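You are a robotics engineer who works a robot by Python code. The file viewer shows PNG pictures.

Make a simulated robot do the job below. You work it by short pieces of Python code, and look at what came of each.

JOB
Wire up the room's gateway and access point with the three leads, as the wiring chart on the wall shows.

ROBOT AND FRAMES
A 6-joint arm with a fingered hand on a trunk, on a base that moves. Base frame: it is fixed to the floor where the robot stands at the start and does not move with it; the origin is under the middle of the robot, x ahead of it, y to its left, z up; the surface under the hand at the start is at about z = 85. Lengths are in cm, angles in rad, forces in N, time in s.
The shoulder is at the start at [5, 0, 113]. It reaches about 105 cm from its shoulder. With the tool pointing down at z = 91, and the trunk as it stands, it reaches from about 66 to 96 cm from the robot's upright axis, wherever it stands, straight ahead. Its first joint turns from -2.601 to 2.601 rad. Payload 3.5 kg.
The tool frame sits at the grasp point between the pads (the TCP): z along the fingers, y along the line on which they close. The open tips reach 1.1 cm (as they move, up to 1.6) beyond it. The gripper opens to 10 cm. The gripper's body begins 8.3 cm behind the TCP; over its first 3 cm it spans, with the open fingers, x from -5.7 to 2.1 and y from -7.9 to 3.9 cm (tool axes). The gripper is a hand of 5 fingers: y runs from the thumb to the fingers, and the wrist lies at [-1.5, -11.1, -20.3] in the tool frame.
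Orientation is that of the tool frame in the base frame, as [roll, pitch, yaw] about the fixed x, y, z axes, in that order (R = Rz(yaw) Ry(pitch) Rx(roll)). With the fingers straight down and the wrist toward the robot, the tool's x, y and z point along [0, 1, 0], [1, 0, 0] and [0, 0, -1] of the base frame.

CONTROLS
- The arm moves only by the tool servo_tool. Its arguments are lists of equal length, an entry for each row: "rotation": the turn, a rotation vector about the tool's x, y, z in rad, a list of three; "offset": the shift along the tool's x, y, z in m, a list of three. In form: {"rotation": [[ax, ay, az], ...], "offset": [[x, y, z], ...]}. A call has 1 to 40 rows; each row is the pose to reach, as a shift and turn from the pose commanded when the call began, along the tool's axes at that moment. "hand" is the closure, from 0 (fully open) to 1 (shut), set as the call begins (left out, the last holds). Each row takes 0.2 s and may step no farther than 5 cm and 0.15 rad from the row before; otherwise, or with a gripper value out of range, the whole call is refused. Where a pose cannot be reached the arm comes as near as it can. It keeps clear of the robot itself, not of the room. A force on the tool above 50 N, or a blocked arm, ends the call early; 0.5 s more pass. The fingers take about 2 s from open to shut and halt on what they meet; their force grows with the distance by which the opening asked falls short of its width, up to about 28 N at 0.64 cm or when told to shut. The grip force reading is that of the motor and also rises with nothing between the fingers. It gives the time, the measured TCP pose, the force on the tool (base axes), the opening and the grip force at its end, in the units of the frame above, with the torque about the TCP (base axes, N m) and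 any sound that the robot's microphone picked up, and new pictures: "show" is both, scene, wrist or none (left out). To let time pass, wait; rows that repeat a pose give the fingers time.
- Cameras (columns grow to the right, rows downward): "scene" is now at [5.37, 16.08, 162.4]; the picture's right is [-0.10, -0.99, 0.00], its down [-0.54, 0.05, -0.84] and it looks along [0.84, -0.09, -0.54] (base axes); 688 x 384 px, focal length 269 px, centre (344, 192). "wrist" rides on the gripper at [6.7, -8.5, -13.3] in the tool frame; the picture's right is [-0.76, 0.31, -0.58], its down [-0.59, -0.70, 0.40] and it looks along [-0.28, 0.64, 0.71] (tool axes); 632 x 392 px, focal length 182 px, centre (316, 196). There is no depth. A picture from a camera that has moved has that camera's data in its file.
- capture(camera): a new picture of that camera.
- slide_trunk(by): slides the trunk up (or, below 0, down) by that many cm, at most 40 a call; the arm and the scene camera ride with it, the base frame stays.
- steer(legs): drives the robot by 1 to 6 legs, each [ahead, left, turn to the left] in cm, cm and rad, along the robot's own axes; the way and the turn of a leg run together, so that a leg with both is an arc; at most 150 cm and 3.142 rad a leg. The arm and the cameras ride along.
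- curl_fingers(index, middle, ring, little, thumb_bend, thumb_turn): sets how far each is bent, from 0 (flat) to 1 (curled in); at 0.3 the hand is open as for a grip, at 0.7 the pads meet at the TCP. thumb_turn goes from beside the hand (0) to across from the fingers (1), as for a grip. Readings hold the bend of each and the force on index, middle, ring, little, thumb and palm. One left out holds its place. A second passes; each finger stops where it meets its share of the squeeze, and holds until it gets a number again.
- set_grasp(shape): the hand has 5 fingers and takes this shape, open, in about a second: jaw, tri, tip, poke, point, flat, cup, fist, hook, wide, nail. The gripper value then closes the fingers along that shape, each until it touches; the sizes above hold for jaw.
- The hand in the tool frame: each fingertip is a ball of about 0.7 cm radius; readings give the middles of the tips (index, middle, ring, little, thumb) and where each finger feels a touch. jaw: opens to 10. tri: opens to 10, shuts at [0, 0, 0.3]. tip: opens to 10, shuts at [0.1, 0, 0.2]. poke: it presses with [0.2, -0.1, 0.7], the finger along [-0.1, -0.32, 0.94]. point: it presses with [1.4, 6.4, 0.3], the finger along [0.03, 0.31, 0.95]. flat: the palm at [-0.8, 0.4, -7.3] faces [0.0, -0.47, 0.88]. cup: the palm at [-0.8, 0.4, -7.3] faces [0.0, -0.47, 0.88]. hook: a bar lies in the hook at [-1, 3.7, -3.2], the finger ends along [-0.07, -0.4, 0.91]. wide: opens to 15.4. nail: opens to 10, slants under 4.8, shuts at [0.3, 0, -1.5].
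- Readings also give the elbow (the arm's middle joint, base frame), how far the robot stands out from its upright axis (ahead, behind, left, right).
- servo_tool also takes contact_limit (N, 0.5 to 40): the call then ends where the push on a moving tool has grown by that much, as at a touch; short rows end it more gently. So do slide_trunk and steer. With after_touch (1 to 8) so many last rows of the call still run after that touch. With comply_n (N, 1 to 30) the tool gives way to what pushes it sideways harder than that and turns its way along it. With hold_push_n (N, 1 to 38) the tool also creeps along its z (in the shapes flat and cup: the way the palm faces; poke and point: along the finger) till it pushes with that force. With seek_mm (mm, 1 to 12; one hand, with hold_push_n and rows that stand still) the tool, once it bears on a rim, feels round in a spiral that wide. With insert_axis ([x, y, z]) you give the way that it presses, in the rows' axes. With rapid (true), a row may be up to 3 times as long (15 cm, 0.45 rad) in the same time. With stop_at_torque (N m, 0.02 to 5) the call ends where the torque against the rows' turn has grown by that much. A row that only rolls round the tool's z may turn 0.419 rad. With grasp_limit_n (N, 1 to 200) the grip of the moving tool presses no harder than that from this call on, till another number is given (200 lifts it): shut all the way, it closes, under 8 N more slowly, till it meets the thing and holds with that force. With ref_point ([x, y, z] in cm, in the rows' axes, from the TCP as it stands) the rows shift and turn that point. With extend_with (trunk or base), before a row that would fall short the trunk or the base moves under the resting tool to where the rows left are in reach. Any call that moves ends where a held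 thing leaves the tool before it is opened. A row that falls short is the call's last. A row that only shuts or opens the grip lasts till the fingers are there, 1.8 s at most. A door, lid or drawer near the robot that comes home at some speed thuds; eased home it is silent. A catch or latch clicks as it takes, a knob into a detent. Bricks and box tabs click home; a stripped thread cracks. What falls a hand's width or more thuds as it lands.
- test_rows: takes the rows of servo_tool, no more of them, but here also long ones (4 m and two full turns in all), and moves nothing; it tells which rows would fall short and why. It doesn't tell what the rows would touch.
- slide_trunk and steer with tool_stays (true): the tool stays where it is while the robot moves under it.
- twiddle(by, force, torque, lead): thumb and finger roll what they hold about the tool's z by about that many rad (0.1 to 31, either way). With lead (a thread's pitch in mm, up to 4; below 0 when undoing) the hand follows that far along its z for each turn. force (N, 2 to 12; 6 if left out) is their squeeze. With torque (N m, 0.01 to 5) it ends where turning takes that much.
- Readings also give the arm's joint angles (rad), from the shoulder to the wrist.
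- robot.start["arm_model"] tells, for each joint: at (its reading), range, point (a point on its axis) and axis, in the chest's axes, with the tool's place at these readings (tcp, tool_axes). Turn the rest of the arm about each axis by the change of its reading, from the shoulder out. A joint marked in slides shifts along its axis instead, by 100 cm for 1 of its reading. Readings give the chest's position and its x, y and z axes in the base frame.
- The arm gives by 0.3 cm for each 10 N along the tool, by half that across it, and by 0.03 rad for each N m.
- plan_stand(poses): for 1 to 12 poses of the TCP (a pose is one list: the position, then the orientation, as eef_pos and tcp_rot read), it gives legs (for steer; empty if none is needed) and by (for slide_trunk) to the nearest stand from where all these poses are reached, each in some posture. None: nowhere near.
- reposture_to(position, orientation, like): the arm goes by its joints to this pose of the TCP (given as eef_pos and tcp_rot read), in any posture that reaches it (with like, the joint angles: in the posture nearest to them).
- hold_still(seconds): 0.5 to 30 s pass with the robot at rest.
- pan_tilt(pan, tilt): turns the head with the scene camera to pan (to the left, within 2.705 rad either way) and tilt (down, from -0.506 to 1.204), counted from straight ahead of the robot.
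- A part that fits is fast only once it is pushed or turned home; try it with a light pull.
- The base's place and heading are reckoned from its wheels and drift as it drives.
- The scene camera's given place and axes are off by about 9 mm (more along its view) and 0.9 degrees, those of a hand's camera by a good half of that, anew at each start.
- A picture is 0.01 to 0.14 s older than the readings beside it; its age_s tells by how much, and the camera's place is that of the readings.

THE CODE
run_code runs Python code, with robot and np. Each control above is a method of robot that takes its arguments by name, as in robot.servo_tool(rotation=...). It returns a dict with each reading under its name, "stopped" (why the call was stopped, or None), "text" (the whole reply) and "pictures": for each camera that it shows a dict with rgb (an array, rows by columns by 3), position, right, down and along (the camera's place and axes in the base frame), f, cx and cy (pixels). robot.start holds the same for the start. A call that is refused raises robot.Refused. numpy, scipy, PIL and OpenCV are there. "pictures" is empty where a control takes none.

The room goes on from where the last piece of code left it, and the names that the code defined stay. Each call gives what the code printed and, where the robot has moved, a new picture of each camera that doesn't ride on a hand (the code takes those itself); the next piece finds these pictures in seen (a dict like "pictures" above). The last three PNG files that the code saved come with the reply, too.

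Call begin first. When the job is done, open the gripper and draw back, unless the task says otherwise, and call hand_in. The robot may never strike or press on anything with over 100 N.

Request:
begin()

```text
The code runs in /workdir/runs/start0.
t: 0.0
eef_pos: [74.14, 0.04, 123.37]
tcp_rot: [3.139, 0.001, 1.571]
wrist_force: [-0.5, 0.5, -0.4]
wrist_torque: [-0.02, 0.02, -0.03]
opening: 9.98
grip_force: 0.1
shape: jaw
bend: [0.3, 0.3, 0.3, 0.3, 0.3, 0.98]
finger forces: [0.1, 0.0, 0.0, 0.0, 0.1, 0.0]
fingertips: [[0.6, 5.53, -0.03], [-1.13, 5.7, 0.39], [-2.8, 5.64, 0.05], [-4.27, 5.3, -1.96], [0.05, -5.84, 0.24]]
joint angles: [0.026, 2.058, 0.0, 0.178, 0.016, -1.412, -0.023]
elbow: [54.09, -1.39, 139.18]
trunk travel left (down, up): [-62.5, 8.5]
robot x, y, heading: [0.27, -0.37, -0.004]
stands out: [81.3, 31.0, 31.0, 31.0]
chest position: [-0.05, -0.01, 112.93]
chest axes: [[1.0, 0.0, 0.0005], [0.0, 1.0, -0.0006], [-0.0005, 0.0006, 1.0]]
head pan, tilt: [-0.103, 0.571]
at 0 s; pictures: scene
```

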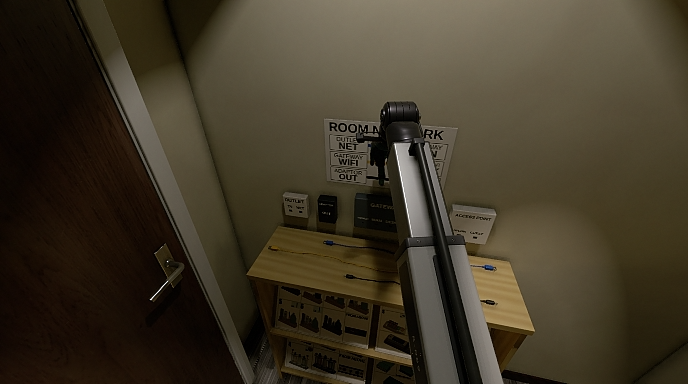

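```python
from PIL import Image
import json
s=robot.start
for k,v in s.items():
    if k not in('pictures','text'): print(k, v)
def save(pic,name,scale=2,crop=None):
    im=Image.fromarray(pic['rgb'].astype('uint8'))
    if crop: im=im.crop(crop)
    im=im.resize((int(im.width*scale),int(im.height*scale)),Image.LANCZOS)
    im.save(name)
w=robot.capture(camera='wrist')
print(w.keys())
print(w['text'])
p=w['pictures']['wrist']
print({k:v for k,v in p.items() if k!='rgb'})
save(p,'w.png',2)
sc=s['pictures']['scene']
print({k:v for k,v in sc.items() if k!='rgb'})
save(sc,'s.png',4,(230,90,550,340))
```

```text
stopped None
t 0.0
eef_pos [74.14, 0.04, 123.37]
tcp_rot [3.139, 0.001, 1.571]
wrist_force [-0.5, 0.5, -0.4]
wrist_torque [-0.02, 0.02, -0.03]
opening 9.98
grip_force 0.1
shape jaw
bend [0.3, 0.3, 0.3, 0.3, 0.3, 0.98]
finger forces [0.1, 0.0, 0.0, 0.0, 0.1, 0.0]
fingertips [[0.6, 5.53, -0.03], [-1.13, 5.7, 0.39], [-2.8, 5.64, 0.05], [-4.27, 5.3, -1.96], [0.05, -5.84, 0.24]]
joint angles [0.026, 2.058, 0.0, 0.178, 0.016, -1.412, -0.023]
elbow [54.09, -1.39, 139.18]
trunk travel left (down, up) [-62.5, 8.5]
robot x, y, heading [0.27, -0.37, -0.004]
stands out [81.3, 31.0, 31.0, 31.0]
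chest position [-0.05, -0.01, 112.93]
chest axes [[1.0, 0.0, 0.0005], [0.0, 1.0, -0.0006], [-0.0005, 0.0006, 1.0]]
head pan, tilt [-0.103, 0.571]
arm_model {'at': [0.02583, 2.05722, 0.0, 0.17802, 0.01588, -1.4118, -0.02304], 'range': [[-2.56563, 2.56563], [0.66323, 2.40855], [0.0, 0.0], [0.0, 0.33161], [-2.86234, 2.86234], [-2.00713, 2.00713], [-3.00197, 3.00197]], 'point': [[5.05, -0.06, -12.97], [5.06, -0.07, 0.03], [36.88, -0.9, 16.84], [54.39, -1.36, 26.09], [54.39, -1.36, 26.09], [63.23, -1.59, 30.76], [67.14, -1.59, 25.57]], 'axis': [[-0.0005, 0.0006, -1.0], [-0.0258, -0.9997, -0.0006], [0.0, 0.0, 0.0], [0.8839, -0.0231, 0.467], [0.8839, -0.0231, 0.467], [-0.0184, -0.9997, -0.0146], [0.6013, 0.0006, -0.799]], 'slides': [False, False, False, True, False, False, False], 'tcp': [74.34, -0.08, 10.46], 'tool_axes': [[0.0, 1.0, 0.0007], [1.0, 0.0, -0.0006], [-0.0006, 0.0007, -1.0]]}
dict_keys(['stopped', 'text', 'taken', 'pictures'])
taken
{'position': array([ 65.68,   6.57, 136.72]), 'right': array([ 0.3071, -0.756 ,  0.578 ]), 'down': array([-0.703 , -0.5896, -0.3977]), 'along': array([ 0.6415, -0.2842, -0.7126]), 'f': 182.0, 'cx': 316.0, 'cy': 196.0, 'age_s': 0.096}
{'position': array([  5.37,  16.08, 162.4 ]), 'right': array([-1.022e-01, -9.948e-01,  6.000e-04]), 'down': array([-0.5367,  0.0546, -0.842 ]), 'along': array([ 0.8376, -0.0863, -0.5395]), 'f': 268.9, 'cx': 344.0, 'cy': 192.0, 'age_s': 0.115}
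at 0 s; pictures: w.png, s.png
```

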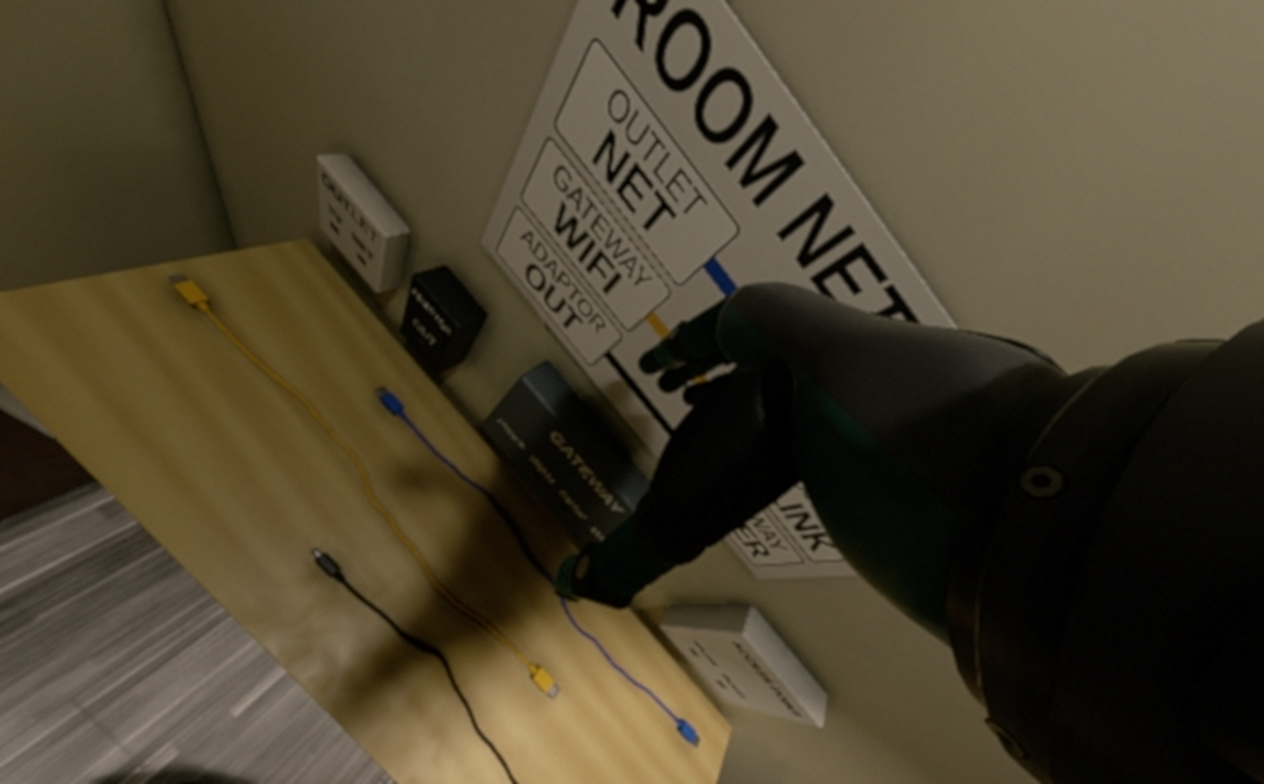

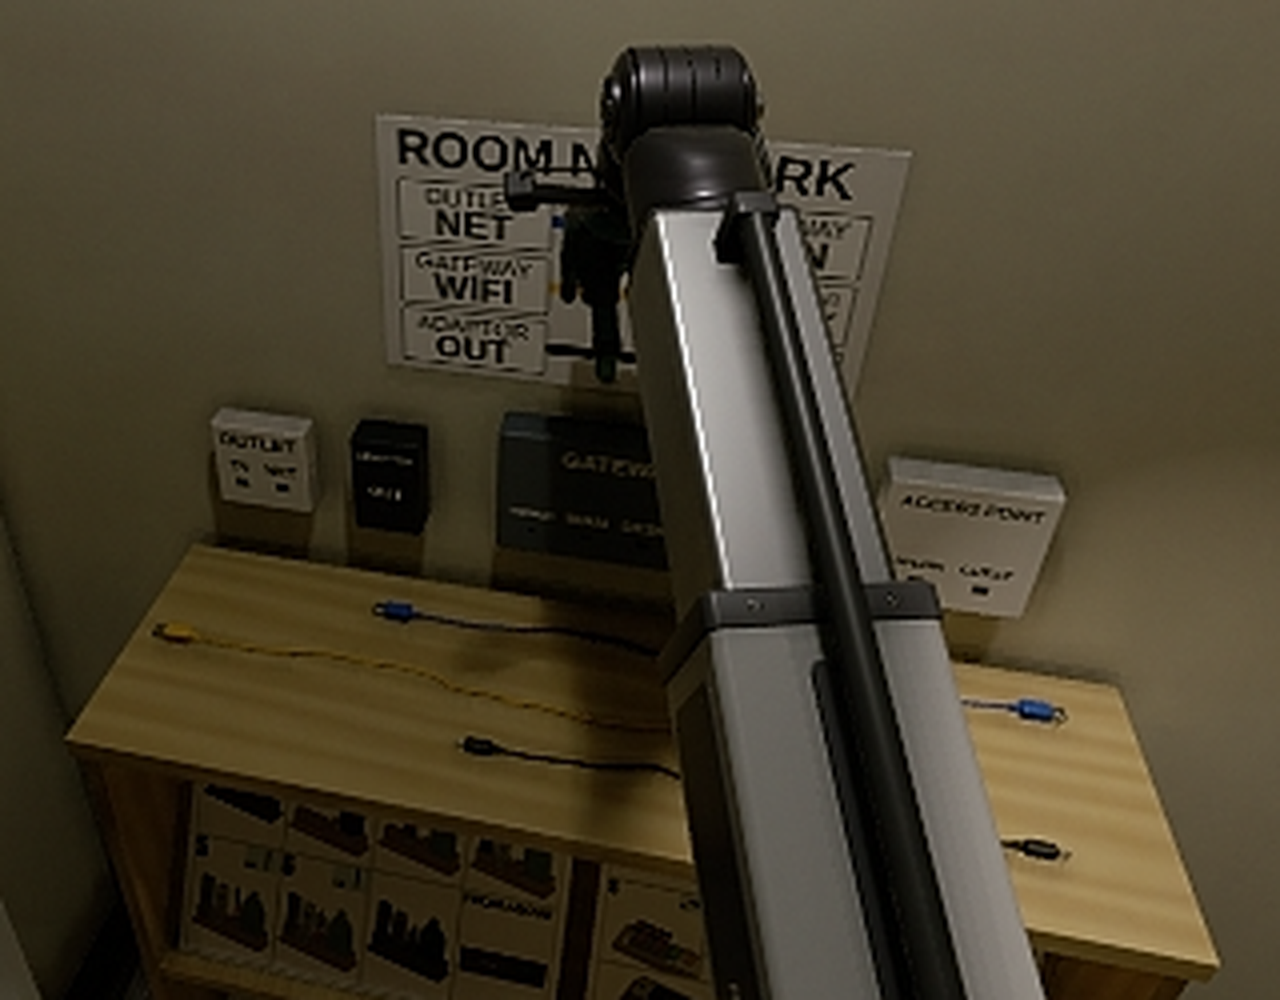

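```python
from scipy.spatial.transform import Rotation as Rot
import cv2, time
np.set_printoptions(precision=2,suppress=True)
def ray(p,u,v):
    d=np.array(p['along'])+np.array(p['right'])*(u-p['cx'])/p['f']+np.array(p['down'])*(v-p['cy'])/p['f']
    return np.array(p['position']),d/np.linalg.norm(d)
def onz(p,u,v,z):
    o,d=ray(p,u,v); return o+d*(z-o[2])/d[2]
def proj(p,X):
    d=np.array(X)-p['position']; z=d@p['along']
    return np.array([p['cx']+p['f']*(d@p['right'])/z,p['cy']+p['f']*(d@p['down'])/z])
def tri(obs):
    A=np.zeros((3,3));b=np.zeros(3)
    for p,u,v in obs:
        o,d=ray(p,u,v);M=np.eye(3)-np.outer(d,d);A+=M;b+=M@o
    X=np.linalg.solve(A,b)
    return X,[np.round(proj(p,X)-[u,v],1) for p,u,v in obs]
for n,(u,v) in dict(fl=(247,274.5),bl=(279,226),br=(509.5,262),fr=(534.5,331.5),b1=(328,242.5),b2=(489.5,267.5),y1=(274,248),k1=(349.5,276.5),k2=(490,302.5)).items():
    print(n,onz(sc,u,v,85))
w0=p
for n,(u,v,u2,v2) in dict(bl=(279,226,155,120),br=(509.5,262,365,365),b1=(328,242.5,195,201),b2=(489.5,267.5,343,365),y1=(274,248,95,146),k1=(349.5,276.5,163,282),outTL=(283,195,159,78),apBR=(485.5,244,331,312)).items():
    print(n,tri([(sc,u,v),(w0,u2,v2)]))
```

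```text
fl [74.21 44.14 85.  ]
bl [100.54  35.38  85.  ]
br [ 70.18 -53.77  85.  ]
fr [ 43.98 -44.41  85.  ]
b1 [87.79 14.21 85.  ]
b2 [ 68.4  -44.72  85.  ]
y1 [86.82 36.   85.  ]
k1 [69.56  7.47 85.  ]
k2 [ 54.47 -36.73  85.  ]
bl (array([94.99, 34.38, 89.71]), [array([-0.4, -0.4]), array([0.3, 1. ])])
br (array([ 69.92, -53.09,  84.48]), [array([-1.7,  1.6]), array([2.9, 0.5])])
b1 (array([83.35, 14.75, 89.42]), [array([-1.2, -0.4]), array([1.3, 1.7])])
b2 (array([ 67.6 , -43.44,  85.21]), [array([-1.9,  1.6]), array([3.1, 0.7])])
y1 (array([82.21, 35.03, 89.61]), [array([-0.5, -0.4]), array([0.7, 1.3])])
k1 (array([67.34,  8.46, 87.89]), [array([-2. , -0.2]), array([2.9, 2.3])])
outTL (array([ 91.91,  30.22, 106.75]), [array([0.1, 0.1]), array([-0. , -0.4])])
apBR (array([ 78.86, -43.36,  83.24]), [array([-14.7,   6.9]), array([17.6,  8.1])])
at 0 s; pictures: none, as the robot has not moved
```

```python
ST={'r':robot.start}
def Rm(rpy): return Rot.from_euler('xyz',rpy).as_matrix()
def upd(r):
    if 'eef_pos' in r: ST['r']=r
    return r
def pose():
    r=ST['r']; return np.array(r['eef_pos'],float),Rm(r['tcp_rot'])
def brief(r=None):
    r=r or ST['r']
    print('t',r['t'],'pos',r['eef_pos'],'rot',r['tcp_rot'],'F',r['wrist_force'],'T',r['wrist_torque'],'open',r['opening'],'grip',r['grip_force'],'ff',r['finger forces'],'q',r['joint angles'],'stopped',r['stopped'])
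def rows_to(P,R,step=3.0,rstep=0.1,frm=None,hold=0):
    P0,R0=frm if frm is not None else pose()
    d=R0.T@(np.array(P,float)-P0); rv=Rot.from_matrix(R0.T@R).as_rotvec()
    n=int(max(1,np.ceil(np.linalg.norm(d)/step),np.ceil(np.linalg.norm(rv)/rstep)))
    rot=[(rv*(i+1)/n).tolist() for i in range(n)]; off=[(d*(i+1)/n/100).tolist() for i in range(n)]
    rot+= [rot[-1]]*hold; off+=[off[-1]]*hold
    return rot,off
def move(P,R=None,step=3.0,rstep=0.1,hold=0,quiet=False,**kw):
    if R is None: R=pose()[1]
    rot,off=rows_to(P,R,step,rstep,hold=hold)
    assert len(rot)<=40,len(rot)
    r=upd(robot.servo_tool(rotation=rot,offset=off,**kw))
    if not quiet or r['stopped']: brief(r)
    return r
def test(P,R,step=3.0,rstep=0.1):
    rot,off=rows_to(P,R,step,rstep)
    return robot.test_rows(rotation=rot,offset=off)['text']
def cap(c='wrist'): return robot.capture(camera=c)['pictures'][c]
P0,R0=pose()
Rz=lambda a: Rot.from_euler('z',a).as_matrix()
print(test([63,0,123],R0))
r=move([63,0,123],R0)
print(r['text'])
for a in (-0.3,-0.6,-0.9):
    Pt=np.array([5,0,0])+Rz(a)@np.array([58,0,123])
    r=move(Pt,Rz(a)@R0)
s1=cap('scene'); save(s1,'s.png',4,(250,90,550,340))
```

```text
every row is in reach
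fingertips at the last pose, as now bent (base frame): [[68.6, 0.6, 123.1], [68.8, -1.1, 122.7], [68.8, -2.8, 123.1], [68.4, -4.3, 125.2], [57.3, 0.0, 122.8]]
t 1.9 pos [63.23, 0.06, 123.09] rot [3.138, 0.003, 1.571] F [-0.8, 0.2, -0.6] T [-0.02, -0.02, 0.0] open 9.98 grip 0.0 ff [0.0, 0.0, 0.0, 0.1, 0.0, 0.0] q [0.033, 2.143, 0.0, 0.082, 0.019, -1.496, -0.028] stopped None
t: 1.9
eef_pos: [63.23, 0.06, 123.09]
tcp_rot: [3.138, 0.003, 1.571]
wrist_force: [-0.8, 0.2, -0.6]
wrist_torque: [-0.02, -0.02, 0.0]
opening: 9.98
grip_force: 0.0
shape: jaw
bend: [0.3, 0.3, 0.3, 0.3, 0.3, 0.98]
finger forces: [0.0, 0.0, 0.0, 0.1, 0.0, 0.0]
fingertips: [[0.6, 5.53, -0.03], [-1.13, 5.7, 0.39], [-2.8, 5.64, 0.05], [-4.27, 5.3, -1.96], [0.05, -5.84, 0.24]]
joint angles: [0.033, 2.143, 0.0, 0.082, 0.019, -1.496, -0.028]
elbow: [43.65, -1.51, 137.76]
joints allow a turn about the tool's z of: [1.396, -0.873]
trunk travel left (down, up): [-62.5, 8.5]
robot x, y, heading: [0.27, -0.37, -0.004]
stands out: [70.3, 31.0, 31.0, 31.0]
chest position: [-0.08, -0.01, 112.93]
chest axes: [[1.0, 0.0, 0.0008], [0.0, 1.0, -0.0006], [-0.0008, 0.0006, 1.0]]
head pan, tilt: [-0.103, 0.571]
t 3.6 pos [60.23, -17.23, 122.87] rot [3.138, 0.001, 1.27] F [0.5, 0.0, 0.0] T [-0.02, -0.02, -0.02] open 9.98 grip 0.1 ff [0.0, 0.0, 0.1, 0.0, 0.1, 0.1] q [0.335, 2.143, 0.0, 0.079, 0.021, -1.497, -0.03] stopped None
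t 5.8 pos [53.09, -32.8, 123.05] rot [-3.138, -0.003, 0.97] F [-0.3, -0.8, -0.3] T [0.03, -0.02, -0.03] open 9.98 grip 0.0 ff [0.0, 0.1, 0.0, 0.0, 0.1, 0.1] q [0.628, 2.143, 0.0, 0.082, 0.019, -1.501, -0.023] stopped None
t 7.6 pos [40.87, -45.57, 123.07] rot [3.136, 0.0, 0.67] F [0.0, 0.2, -0.1] T [0.04, 0.0, 0.0] open 9.98 grip 0.0 ff [0.0, 0.1, 0.0, 0.1, 0.0, 0.0] q [0.929, 2.145, 0.0, 0.077, 0.016, -1.494, -0.024] stopped None
at 8 s; pictures: scene, s.png
```

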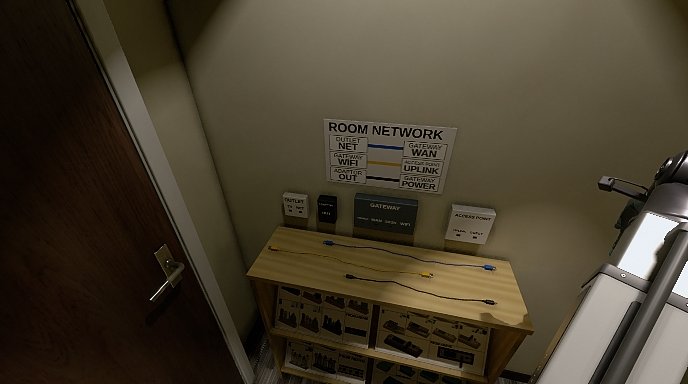

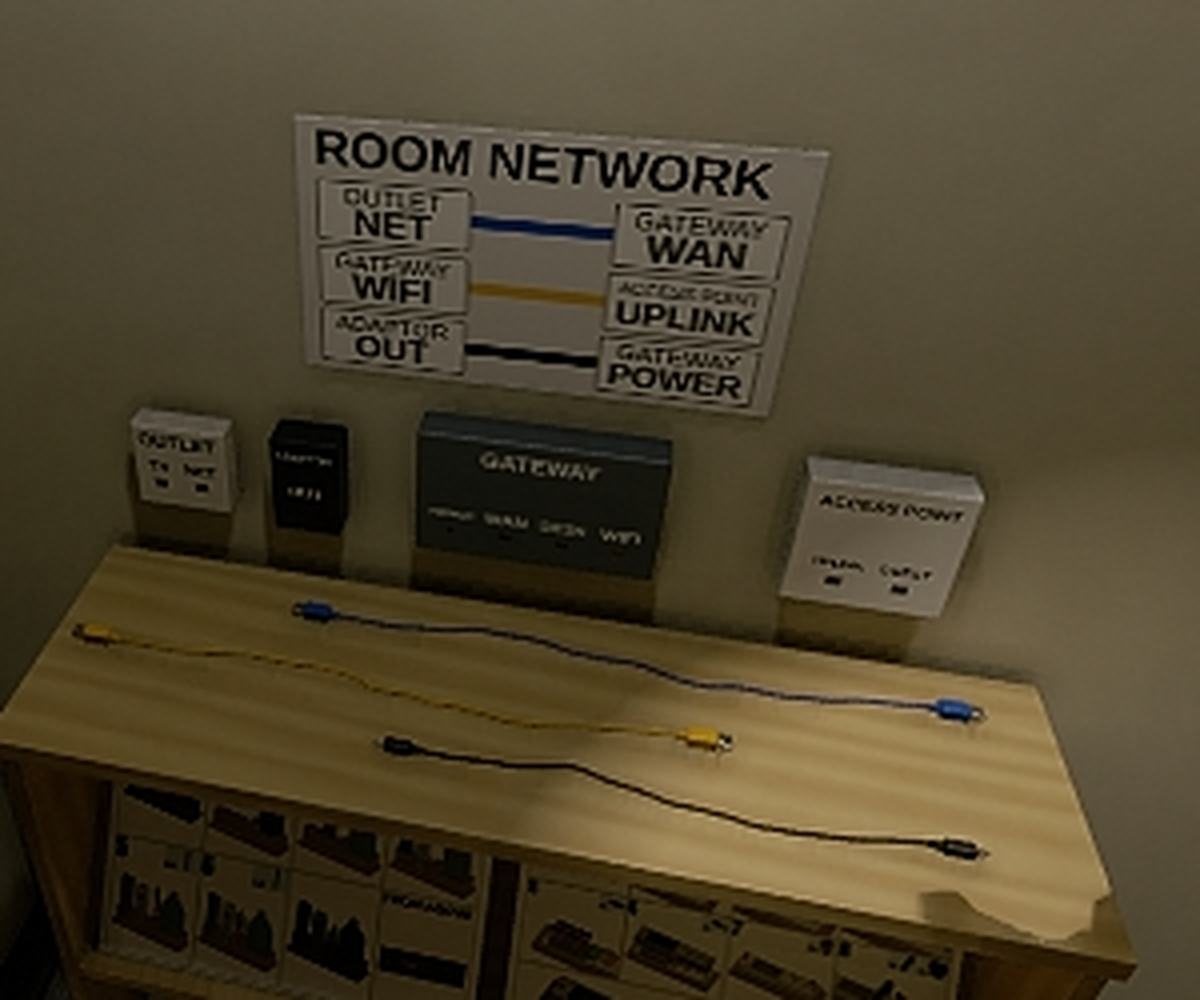

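```python
ims=[];views=[]
for pan,tilt in ((1.0,1.0),(2.3,0.9),(-1.6,0.9),(0.0,1.15)):
    r=upd(robot.pan_tilt(pan=pan,tilt=tilt)); views.append(r['pictures']['scene']); ims.append(r['pictures']['scene']['rgb'])
g=np.vstack([np.hstack(ims[:2]),np.hstack(ims[2:])]).astype(float)
Image.fromarray((255*(g/255)**0.6).astype('uint8')).save('around.png')
```

```text
at 17 s; pictures: scene, around.png
```

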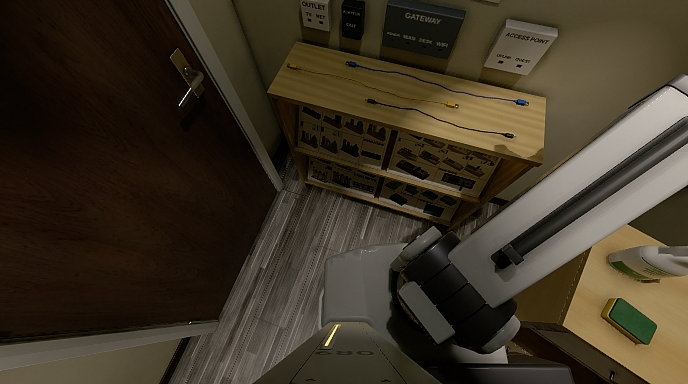

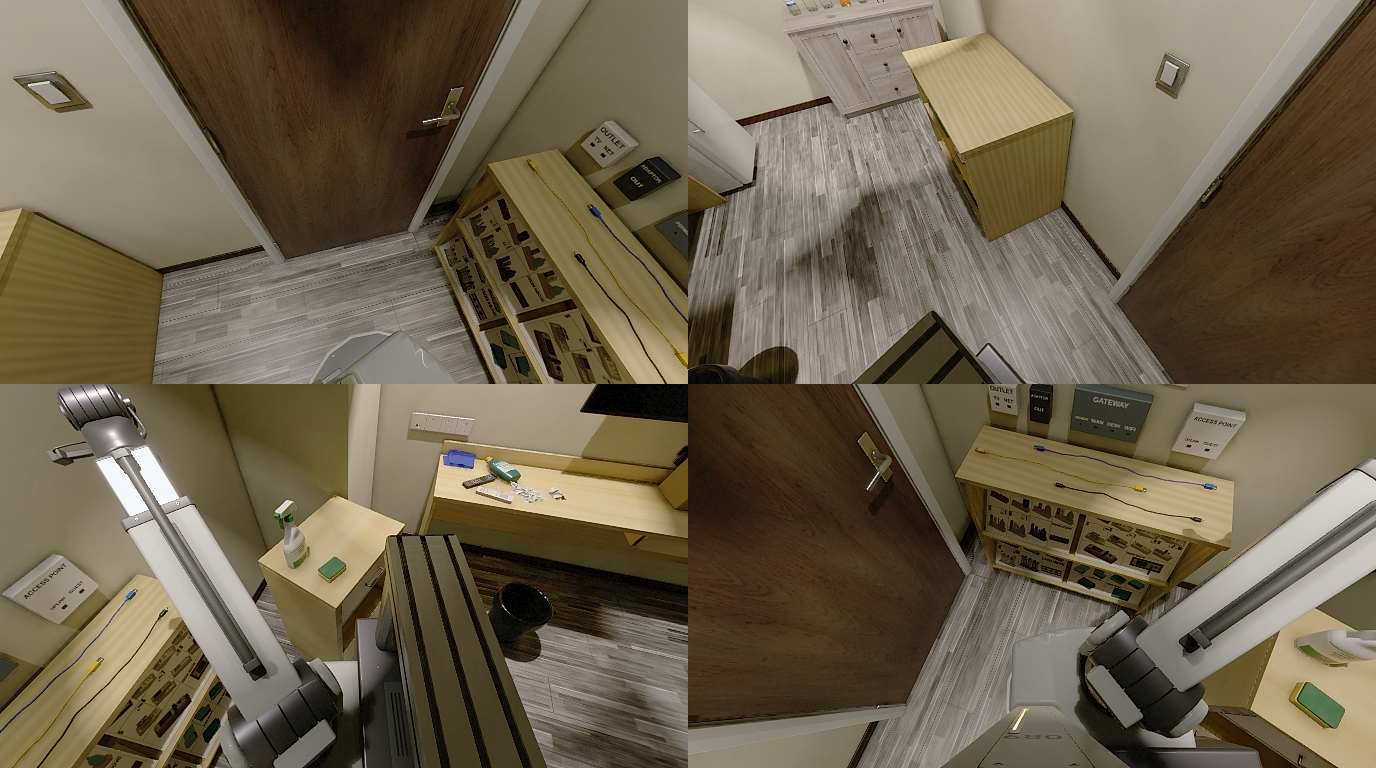

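```python
ang=-0.329
N=np.array([np.cos(ang),np.sin(ang),0]);T=np.array([-np.sin(ang),np.cos(ang),0]);Z=np.array([0,0,1.])
def nt(X): return np.array([X@N,X@T,X[2]])
for u,v in ((283,260),(412,232),(165,272)): print(nt(onz(views[0],u,v,0)))
print('cabinet',nt(onz(views[1],990-688,240,0)),nt(onz(views[1],1062-688,207,0)))
print('handle',tri([(views[0],425,123),(views[3],180,105),(s1,151,299)]))
v3=views[3]
for u,v in ((267,92),(295,41),(546,97),(544,164)): print(nt(onz(v3,u,v,85)))
print(ST['r']['text'])
save(v3,'s.png',4,(260,0,580,180))
```

```text
[-30.93  82.61   0.  ]
[51.47 81.3   0.  ]
[-99.21  91.92   0.  ]
cabinet [-105.49   36.56    0.  ] [-104.51   92.86    0.  ]
handle (array([59.73, 66.78, 94.1 ]), [array([-0.8,  1.3]), array([-0.6, -1.9]), array([-0.2,  0.3])])
[54.86 65.38 85.  ]
[82.43 66.35 85.  ]
[ 84.22 -28.26  85.  ]
[ 55.8  -28.52  85.  ]
t: 16.8
eef_pos: [40.88, -45.56, 123.08]
tcp_rot: [3.136, 0.002, 0.67]
wrist_force: [-0.6, 0.1, 0.1]
wrist_torque: [-0.02, 0.03, 0.02]
opening: 9.98
grip_force: 0.2
shape: jaw
bend: [0.3, 0.3, 0.3, 0.3, 0.3, 0.98]
finger forces: [0.1, 0.0, 0.0, 0.0, 0.0, 0.0]
fingertips: [[0.6, 5.53, -0.03], [-1.13, 5.7, 0.39], [-2.8, 5.64, 0.05], [-4.27, 5.3, -1.96], [0.05, -5.84, 0.24]]
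joint angles: [0.929, 2.145, 0.0, 0.077, 0.014, -1.494, -0.024]
elbow: [28.25, -31.01, 137.89]
trunk travel left (down, up): [-62.5, 8.5]
robot x, y, heading: [0.27, -0.37, -0.004]
stands out: [46.0, 31.0, 31.0, 53.3]
chest position: [-0.07, -0.02, 112.99]
chest axes: [[1.0, 0.0, 0.0012], [0.0, 1.0, 0.0002], [-0.0012, -0.0002, 1.0]]
head pan, tilt: [-0.002, 1.152]
at 17 s; pictures: s.png
```

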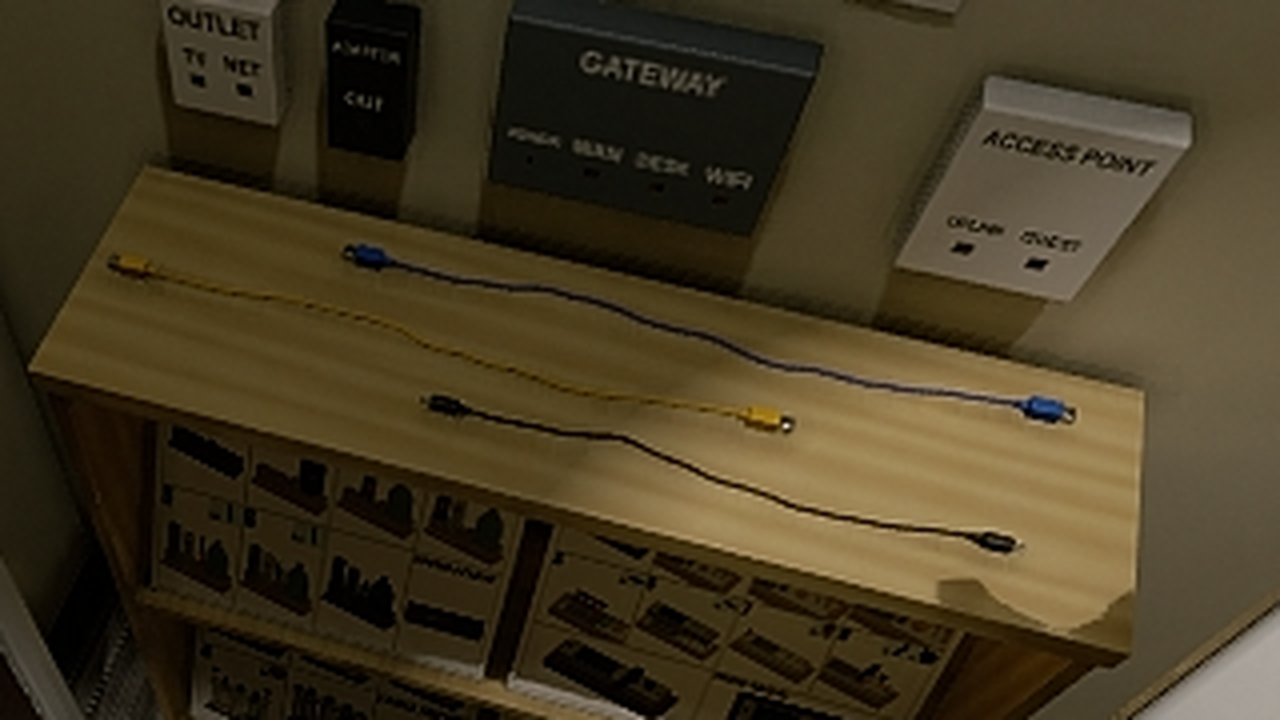

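```python
for a in (-0.7,-0.5):
    Pt=np.array([5,0,0])+Rz(a)@np.array([58,0,123])
    r=move(Pt,Rz(a)@R0)
upd(robot.pan_tilt(pan=0.0,tilt=0.7))
r=upd(robot.steer(legs=[[0,0,-0.325],[-7,22,0]]))
print(r['text'])
s2=cap('scene'); save(s2,'s.png',3,(150,40,550,300))
```

```text
t 18.7 pos [49.32, -37.33, 123.01] rot [3.134, 0.0, 0.872] F [-0.6, -0.1, -0.4] T [0.01, 0.01, 0.0] open 9.98 grip 0.1 ff [0.0, 0.0, 0.1, 0.0, 0.0, 0.0] q [0.728, 2.143, 0.0, 0.077, 0.016, -1.494, -0.024] stopped None
t 20.1 pos [55.92, -27.74, 123.09] rot [-3.139, 0.005, 1.073] F [-0.4, 0.2, -0.1] T [0.02, 0.0, 0.04] open 9.98 grip 0.0 ff [0.1, 0.0, 0.1, 0.1, 0.0, 0.1] q [0.525, 2.145, 0.0, 0.08, 0.012, -1.504, -0.028] stopped None
t: 24.6
eef_pos: [44.23, -21.34, 123.04]
tcp_rot: [-3.139, 0.005, 0.739]
wrist_force: [0.7, 0.4, -0.4]
wrist_torque: [-0.03, 0.0, -0.03]
opening: 9.98
grip_force: 0.0
shape: jaw
bend: [0.3, 0.3, 0.3, 0.3, 0.3, 0.98]
finger forces: [0.0, 0.0, 0.0, 0.0, 0.0, 0.0]
fingertips: [[0.6, 5.53, -0.03], [-1.13, 5.7, 0.39], [-2.8, 5.64, 0.05], [-4.27, 5.3, -1.96], [0.05, -5.84, 0.24]]
joint angles: [0.525, 2.145, 0.0, 0.08, 0.014, -1.503, -0.026]
elbow: [30.25, -7.67, 137.8]
trunk travel left (down, up): [-62.5, 8.5]
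robot x, y, heading: [0.63, 22.84, -0.337]
stands out: [62.2, 33.6, 31.0, 34.9]
chest position: [0.39, 23.31, 112.89]
chest axes: [[0.9441, -0.3298, 0.001], [0.3298, 0.9441, -0.0003], [-0.0008, 0.0006, 1.0]]
head pan, tilt: [-0.002, 0.698]
at 25 s; pictures: scene, s.png
```

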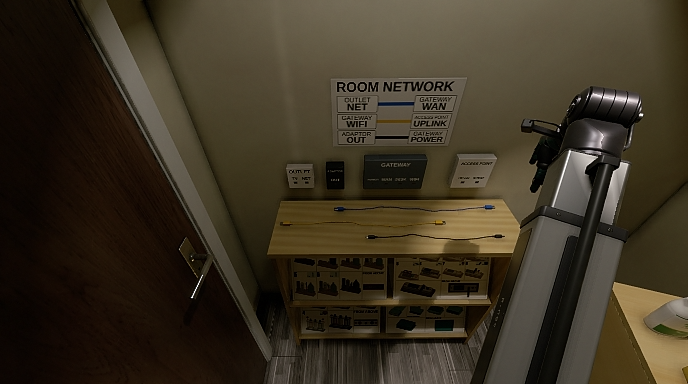

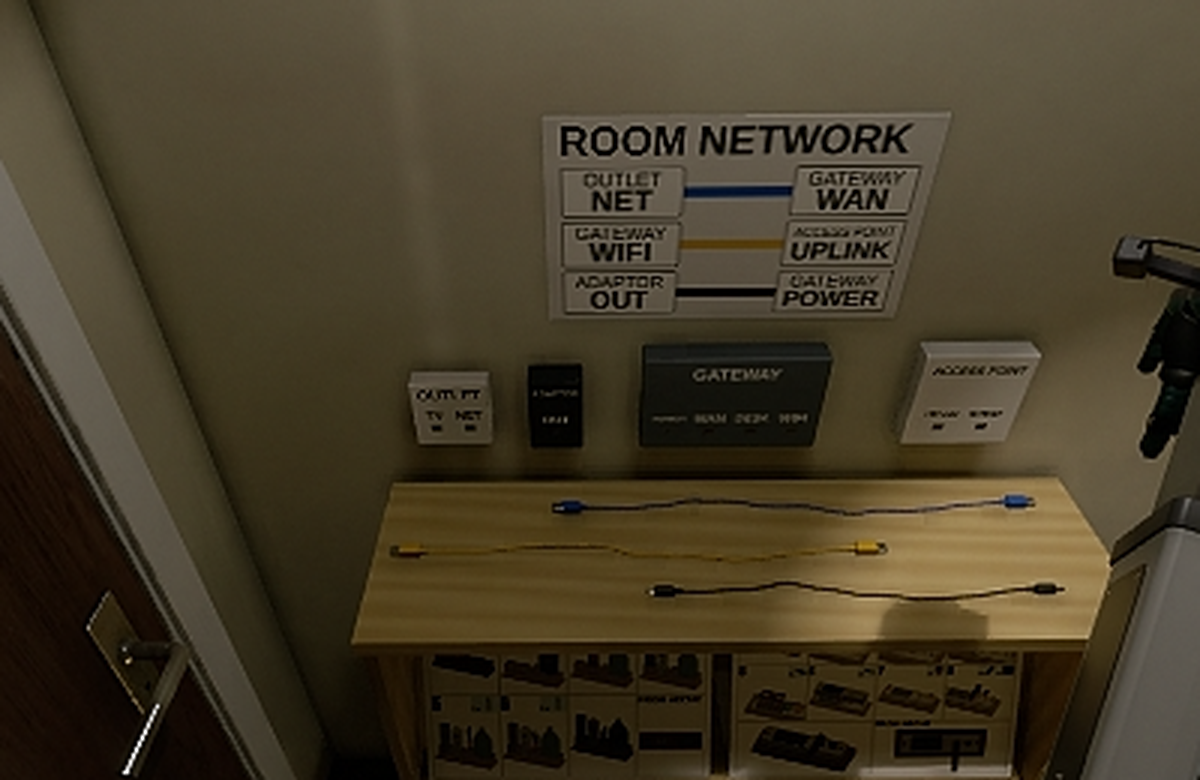

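```python
def hand(h,n=1,**kw):
    r=upd(robot.servo_tool(rotation=[[0,0,0]]*n,offset=[[0,0,0]]*n,hand=h,**kw)); return r
ims=[]
for shp in ('tip','nail','tri'):
    r=upd(robot.set_grasp(shape=shp)); print(shp,r['opening'],r['fingertips'],r['bend'])
    for h in (0.6,0.85):
        r=hand(h,3); print(' ',h,r['opening'],r['fingertips'],r['bend'])
    ims.append(cap()['rgb'])
upd(robot.set_grasp(shape='jaw'))
for h in (0.6,0.85):
    r=hand(h,3); print('jaw',h,r['opening'],r['fingertips'],r['bend'])
ims.append(cap()['rgb'])
g=np.vstack([np.hstack(ims[:2]),np.hstack(ims[2:])]).astype(float)
Image.fromarray((255*(g/255)**0.6).astype('uint8')).save('shapes.png')
for u,v in ((267.5,254),(281,201),(503,200),(335+4,209),(489,207),(286,223.5),(439,222.5),(371,237),(499,236.5)): print(nt(onz(s2,u,v,85)))
```

```text
tip 9.96 [[0.12, 5.51, -0.06], [-0.87, -0.88, -2.77], [-2.39, -1.45, -3.44], [-3.36, -1.43, -4.24], [0.05, -5.84, 0.24]] [0.3, 0.87, 0.9, 0.92, 0.29, 0.98]
  0.6 4.0 [[0.0, 2.73, 0.43], [-0.92, -1.13, -3.18], [-2.38, -1.73, -4.15], [-3.41, -1.58, -4.82], [0.03, -2.81, 0.33]] [0.53, 0.91, 0.94, 0.96, 0.53, 1.0]
  0.85 1.34 [[0.1, 1.38, 0.29], [-0.92, -1.13, -3.18], [-2.38, -1.73, -4.15], [-3.41, -1.58, -4.82], [-0.04, -1.46, 0.27]] [0.64, 0.91, 0.94, 0.96, 0.65, 1.0]
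nail 9.91 [[0.08, 5.48, -0.03], [-0.92, -1.13, -3.18], [-2.38, -1.73, -4.15], [-3.41, -1.58, -4.82], [0.0, -5.63, 0.27]] [0.31, 0.91, 0.94, 0.96, 0.3, 0.99]
  0.6 3.97 [[0.25, 2.7, -1.34], [-0.88, -1.1, -3.21], [-2.38, -1.73, -4.15], [-3.41, -1.58, -4.82], [0.13, -2.7, -1.38]] [0.65, 0.91, 0.94, 0.96, 0.44, 1.0]
  0.85 1.56 [[0.39, 1.55, -1.52], [-0.81, -1.12, -3.18], [-2.33, -1.71, -3.97], [-3.26, -1.61, -4.77], [0.26, -1.53, -1.54]] [0.74, 0.91, 0.93, 0.96, 0.48, 1.0]
tri 9.97 [[0.78, 5.37, -0.08], [-0.92, 5.43, 0.51], [-2.37, -1.62, -4.15], [-3.26, -1.61, -4.77], [0.11, -5.65, 0.29]] [0.32, 0.32, 0.93, 0.96, 0.3, 0.99]
  0.6 4.08 [[0.79, 2.66, 0.36], [-0.88, 2.69, 0.29], [-2.29, -1.64, -4.12], [-3.32, -1.64, -4.86], [-0.03, -2.78, 0.23]] [0.55, 0.54, 0.94, 0.96, 0.54, 1.0]
  0.85 1.31 [[0.85, 1.49, 0.43], [-0.93, 1.51, 0.4], [-2.39, -1.71, -4.13], [-3.32, -1.64, -4.86], [0.03, -1.46, 0.3]] [0.63, 0.64, 0.94, 0.96, 0.65, 1.0]
jaw 0.6 3.88 [[0.57, 2.73, 0.42], [-1.07, 2.7, 0.39], [-2.75, 2.68, 0.09], [-4.28, 2.92, -1.19], [-0.01, -2.78, 0.28]] [0.53, 0.54, 0.54, 0.54, 0.54, 1.0]
jaw 0.85 1.7 [[0.67, 1.46, 0.26], [-1.12, 1.44, 0.29], [-2.75, 1.5, 0.19], [-4.21, 1.79, -1.17], [-0.01, -1.47, 0.25]] [0.66, 0.65, 0.64, 0.64, 0.64, 1.0]
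[55.62 65.07 85.  ]
[83.07 65.1  85.  ]
[ 82.95 -29.37  85.  ]
[77.96 40.47 85.  ]
[ 78.66 -21.56  85.  ]
[70.   60.93 85.  ]
[70.05  1.58 85.  ]
[62.96 28.62 85.  ]
[ 62.81 -18.55  85.  ]
at 44 s; pictures: scene, shapes.png
```

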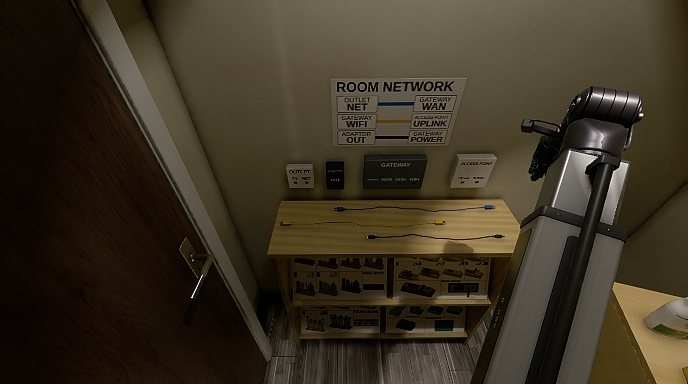

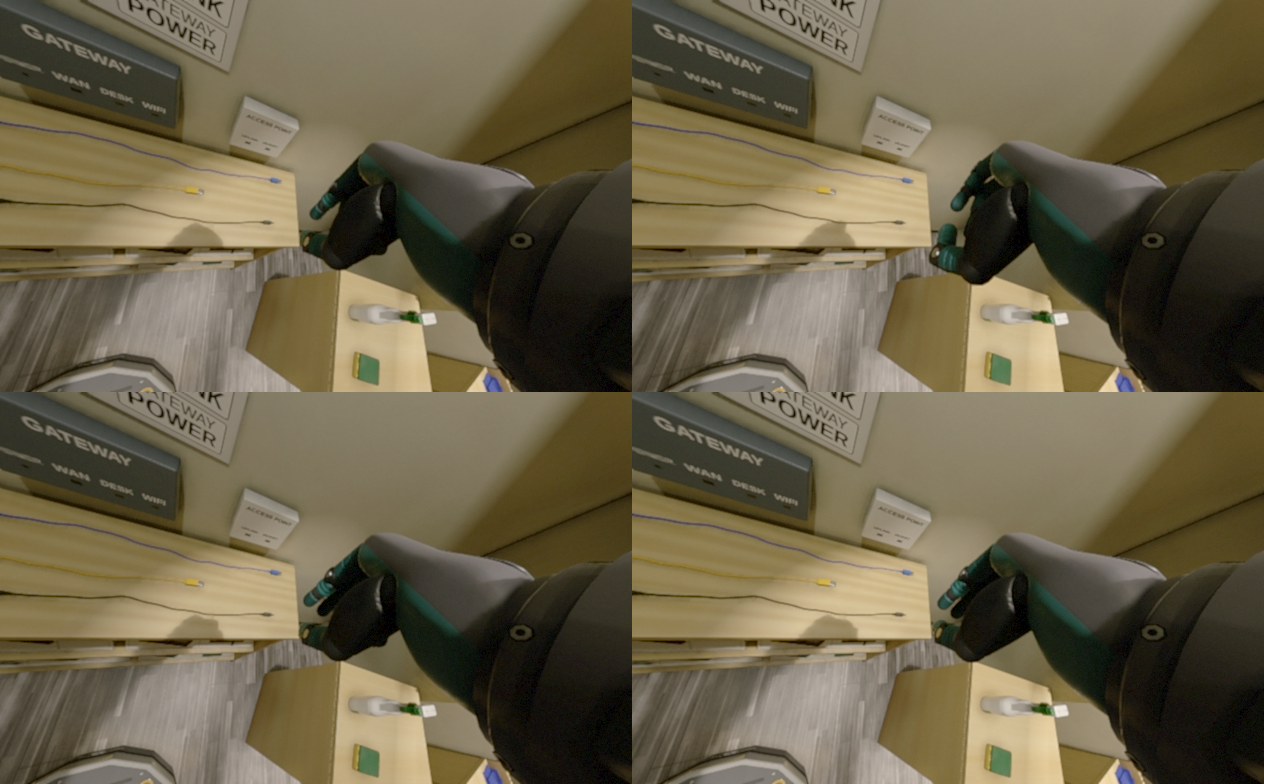

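```python
ang=-0.332
N=np.array([np.cos(ang),np.sin(ang),0]);T=np.array([-np.sin(ang),np.cos(ang),0])
WB=np.column_stack([N,T,Z])
def W(n,t,z): return WB@np.array([n,t,z],float)
def ori(yaw,tilt,roll=0):
    "plug direction yaw (deg, in wall frame, 0 = into wall, 90 = left), tilt of fingers toward the plug tip"
    a=np.radians(yaw);th=np.radians(tilt)
    d=np.array([np.cos(a),np.sin(a),0]);x=d*np.cos(th)+Z*np.sin(th);z=d*np.sin(th)-Z*np.cos(th);y=np.cross(z,x)
    R=np.column_stack([x,y,z])
    R=Rot.from_rotvec(d*np.radians(roll)).as_matrix()@R
    return WB@R
SH=[]
def shot(name=None,scale=2,gamma=0.7):
    r=upd(robot.hold_still(seconds=0.5))
    p=cap('wrist'); P,R=pose(); p['P']=P;p['R']=R;p['tips']=r['fingertips']; SH.append(p)
    if name: view(p,name,scale,gamma=gamma)
    return len(SH)-1
def view(p,name,scale=2,crop=None,gamma=0.7):
    a=(255*(p['rgb']/255.)**gamma).astype('uint8'); im=Image.fromarray(a)
    if crop: im=im.crop(crop)
    im=im.resize((int(im.width*scale),int(im.height*scale)),Image.BICUBIC)
    if name: im.save(name)
    return im
print(nt(pose()[0]))
print([nt(tri([(s2,*a),(s1,*b)])[0]) for a,b in (((306.5,182.7),(300.5,212)),((462.5,182),(458.3,235)),((363.5,160),(354.5,198.5)),((427,160),(417,206.5)),((331,78.5),(324,119)))])
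upd(robot.set_grasp(shape='tri')); hand(0.7,2)
print(test(W(60,5,112),ori(90,0,20)))
move(W(58,5,118),ori(90,0,10))
move(W(64,15,108),ori(90,0,20))
print(shot('a.png'))
```

```text
[ 48.65  -5.85 123.03]
[array([78.8 , 52.96, 98.25]), array([77.36, -5.77, 99.42]), array([ 79.86,  31.59, 107.52]), array([ 77.04,   9.61, 109.39]), array([ 81.71,  42.56, 135.47])]
every row is in reach
fingertips at the last pose, as now bent (base frame): [[60.5, -14.6, 111.0], [59.9, -16.3, 110.9], [57.5, -17.0, 116.5], [57.5, -18.0, 117.2], [56.3, -14.0, 112.6]]
t 49.0 pos [56.52, -14.21, 118.12] rot [-2.97, 0.002, 1.238] F [-0.1, 0.0, 0.6] T [0.0, -0.02, 0.01] open 3.15 grip 0.1 ff [0.0, 0.0, 0.0, 0.0, 0.1, 0.0] q [0.333, 2.019, 0.0, 0.141, 0.148, -1.571, -0.302] stopped None
t 51.4 pos [65.45, -6.64, 107.99] rot [-2.792, 0.001, 1.237] F [0.6, -0.2, -0.5] T [0.01, 0.0, 0.03] open 3.15 grip 0.0 ff [0.1, 0.1, 0.0, 0.1, 0.1, 0.1] q [0.133, 1.847, 0.0, 0.176, 0.04, -1.552, -0.129] stopped None
0
at 52 s; pictures: scene, a.png
```

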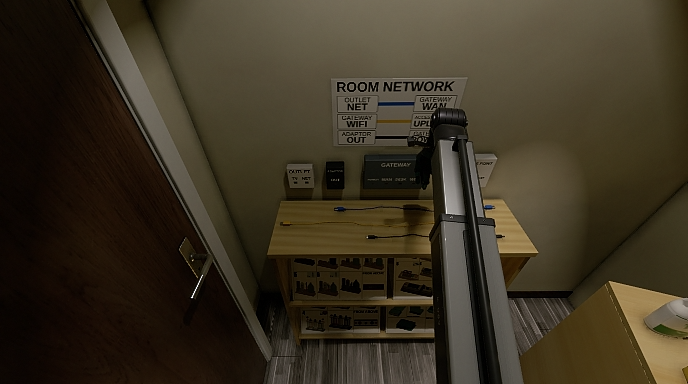

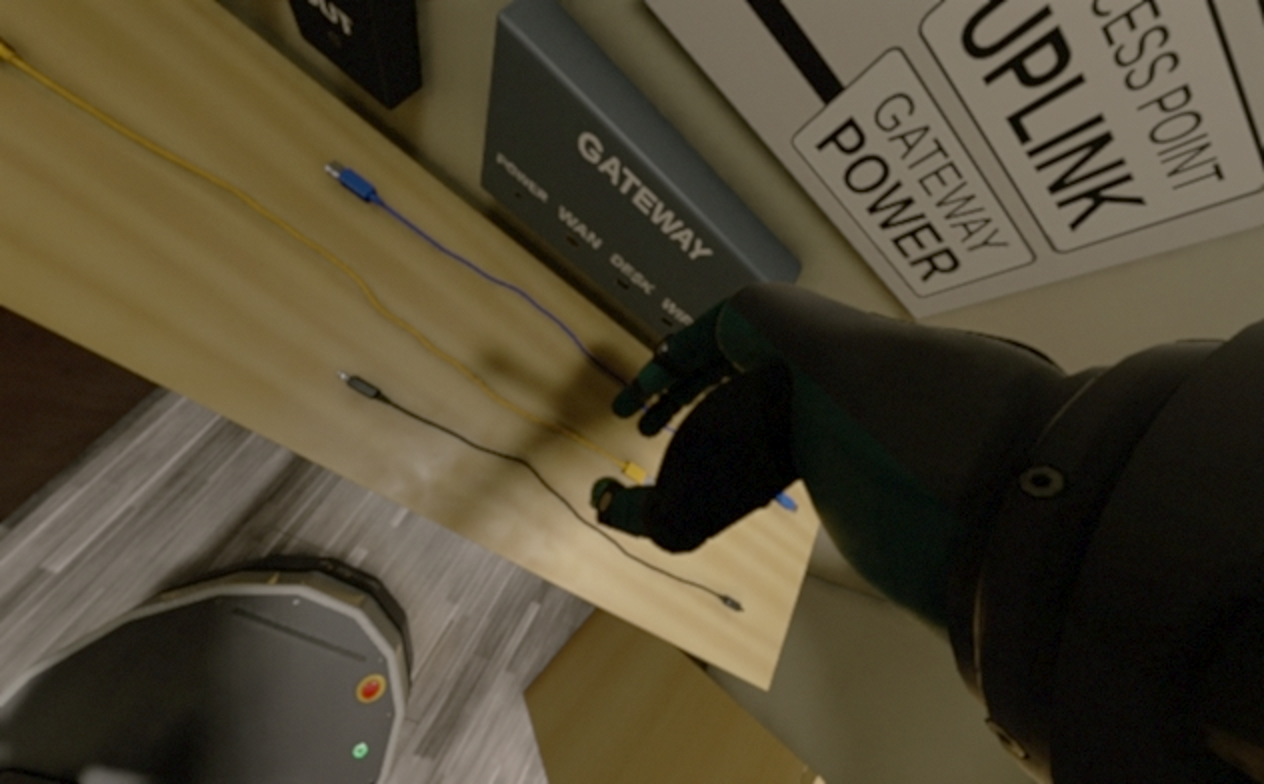

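```python
CP=np.array([6.7,-8.5,-13.3])
p=SH[0]
CR=p['R'].T@np.column_stack([p['right'],p['down'],p['along']]); CPn=p['R'].T@(p['position']-p['P']); print(CR,CPn)
def camat(P,R):
    C=R@CR; return dict(position=P+R@CPn,right=C[:,0],down=C[:,1],along=C[:,2],f=182.,cx=316.,cy=196.)
for P,R,X in ((W(70,14,94),ori(70,20,15),W(79,24,97)),(W(68,14,94),ori(45,30),W(79,24,97)),(W(70,18,94),ori(20,45),W(79,24,97))):
    c=camat(P,R); print(nt(c['position']),proj(c,X),test(P,R)[:80])
move(W(68,17,96),ori(80,20,20)); print(shot('a.png'))
move(W(68,16,94),ori(45,30)); print(shot('b.png'))
move(W(71,18,95),ori(15,45)); print(shot('c.png'))
```

```text
[[-0.76 -0.59 -0.28]
 [ 0.31 -0.7   0.64]
 [-0.58  0.4   0.71]] [  6.57  -8.64 -13.16]
[ 66.29  17.13 110.35] [215.01 111.  ] every row is in reach
fingertips at the last pose, as now bent (base frame): [[7
[ 61.26  19.47 108.68] [169.56 152.54] every row is in reach
fingertips at the last pose, as now bent (base frame): [[7
[ 62.66  24.52 107.95] [192.35 211.11] every row is in reach
fingertips at the last pose, as now bent (base frame): [[7
t 53.3 pos [69.75, -6.08, 95.94] rot [-2.765, -0.329, 0.938] F [0.7, -0.1, 0.0] T [-0.04, 0.0, 0.01] open 3.15 grip 0.0 ff [0.1, 0.0, 0.1, 0.1, 0.1, 0.1] q [0.188, 1.634, 0.0, 0.18, 0.293, -1.33, 0.127] stopped None
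1
t 55.8 pos [69.63, -6.87, 93.95] rot [3.141, -0.529, 0.458] F [0.0, 0.1, 0.3] T [0.0, 0.0, 0.03] open 3.15 grip 0.1 ff [0.1, 0.0, 0.0, 0.1, 0.0, 0.1] q [0.112, 1.531, 0.0, 0.066, -0.082, -0.721, 0.883] stopped None
2
t 57.9 pos [72.99, -6.26, 95.21] rot [3.136, -0.784, -0.072] F [0.6, 0.2, -0.2] T [-0.03, 0.01, 0.01] open 3.15 grip 0.0 ff [0.0, 0.0, 0.1, 0.0, 0.0, 0.0] q [-0.052, 1.489, 0.0, 0.077, -0.75, -0.766, 1.995] stopped None
3
at 58 s; pictures: scene, a.png, b.png, c.png
```

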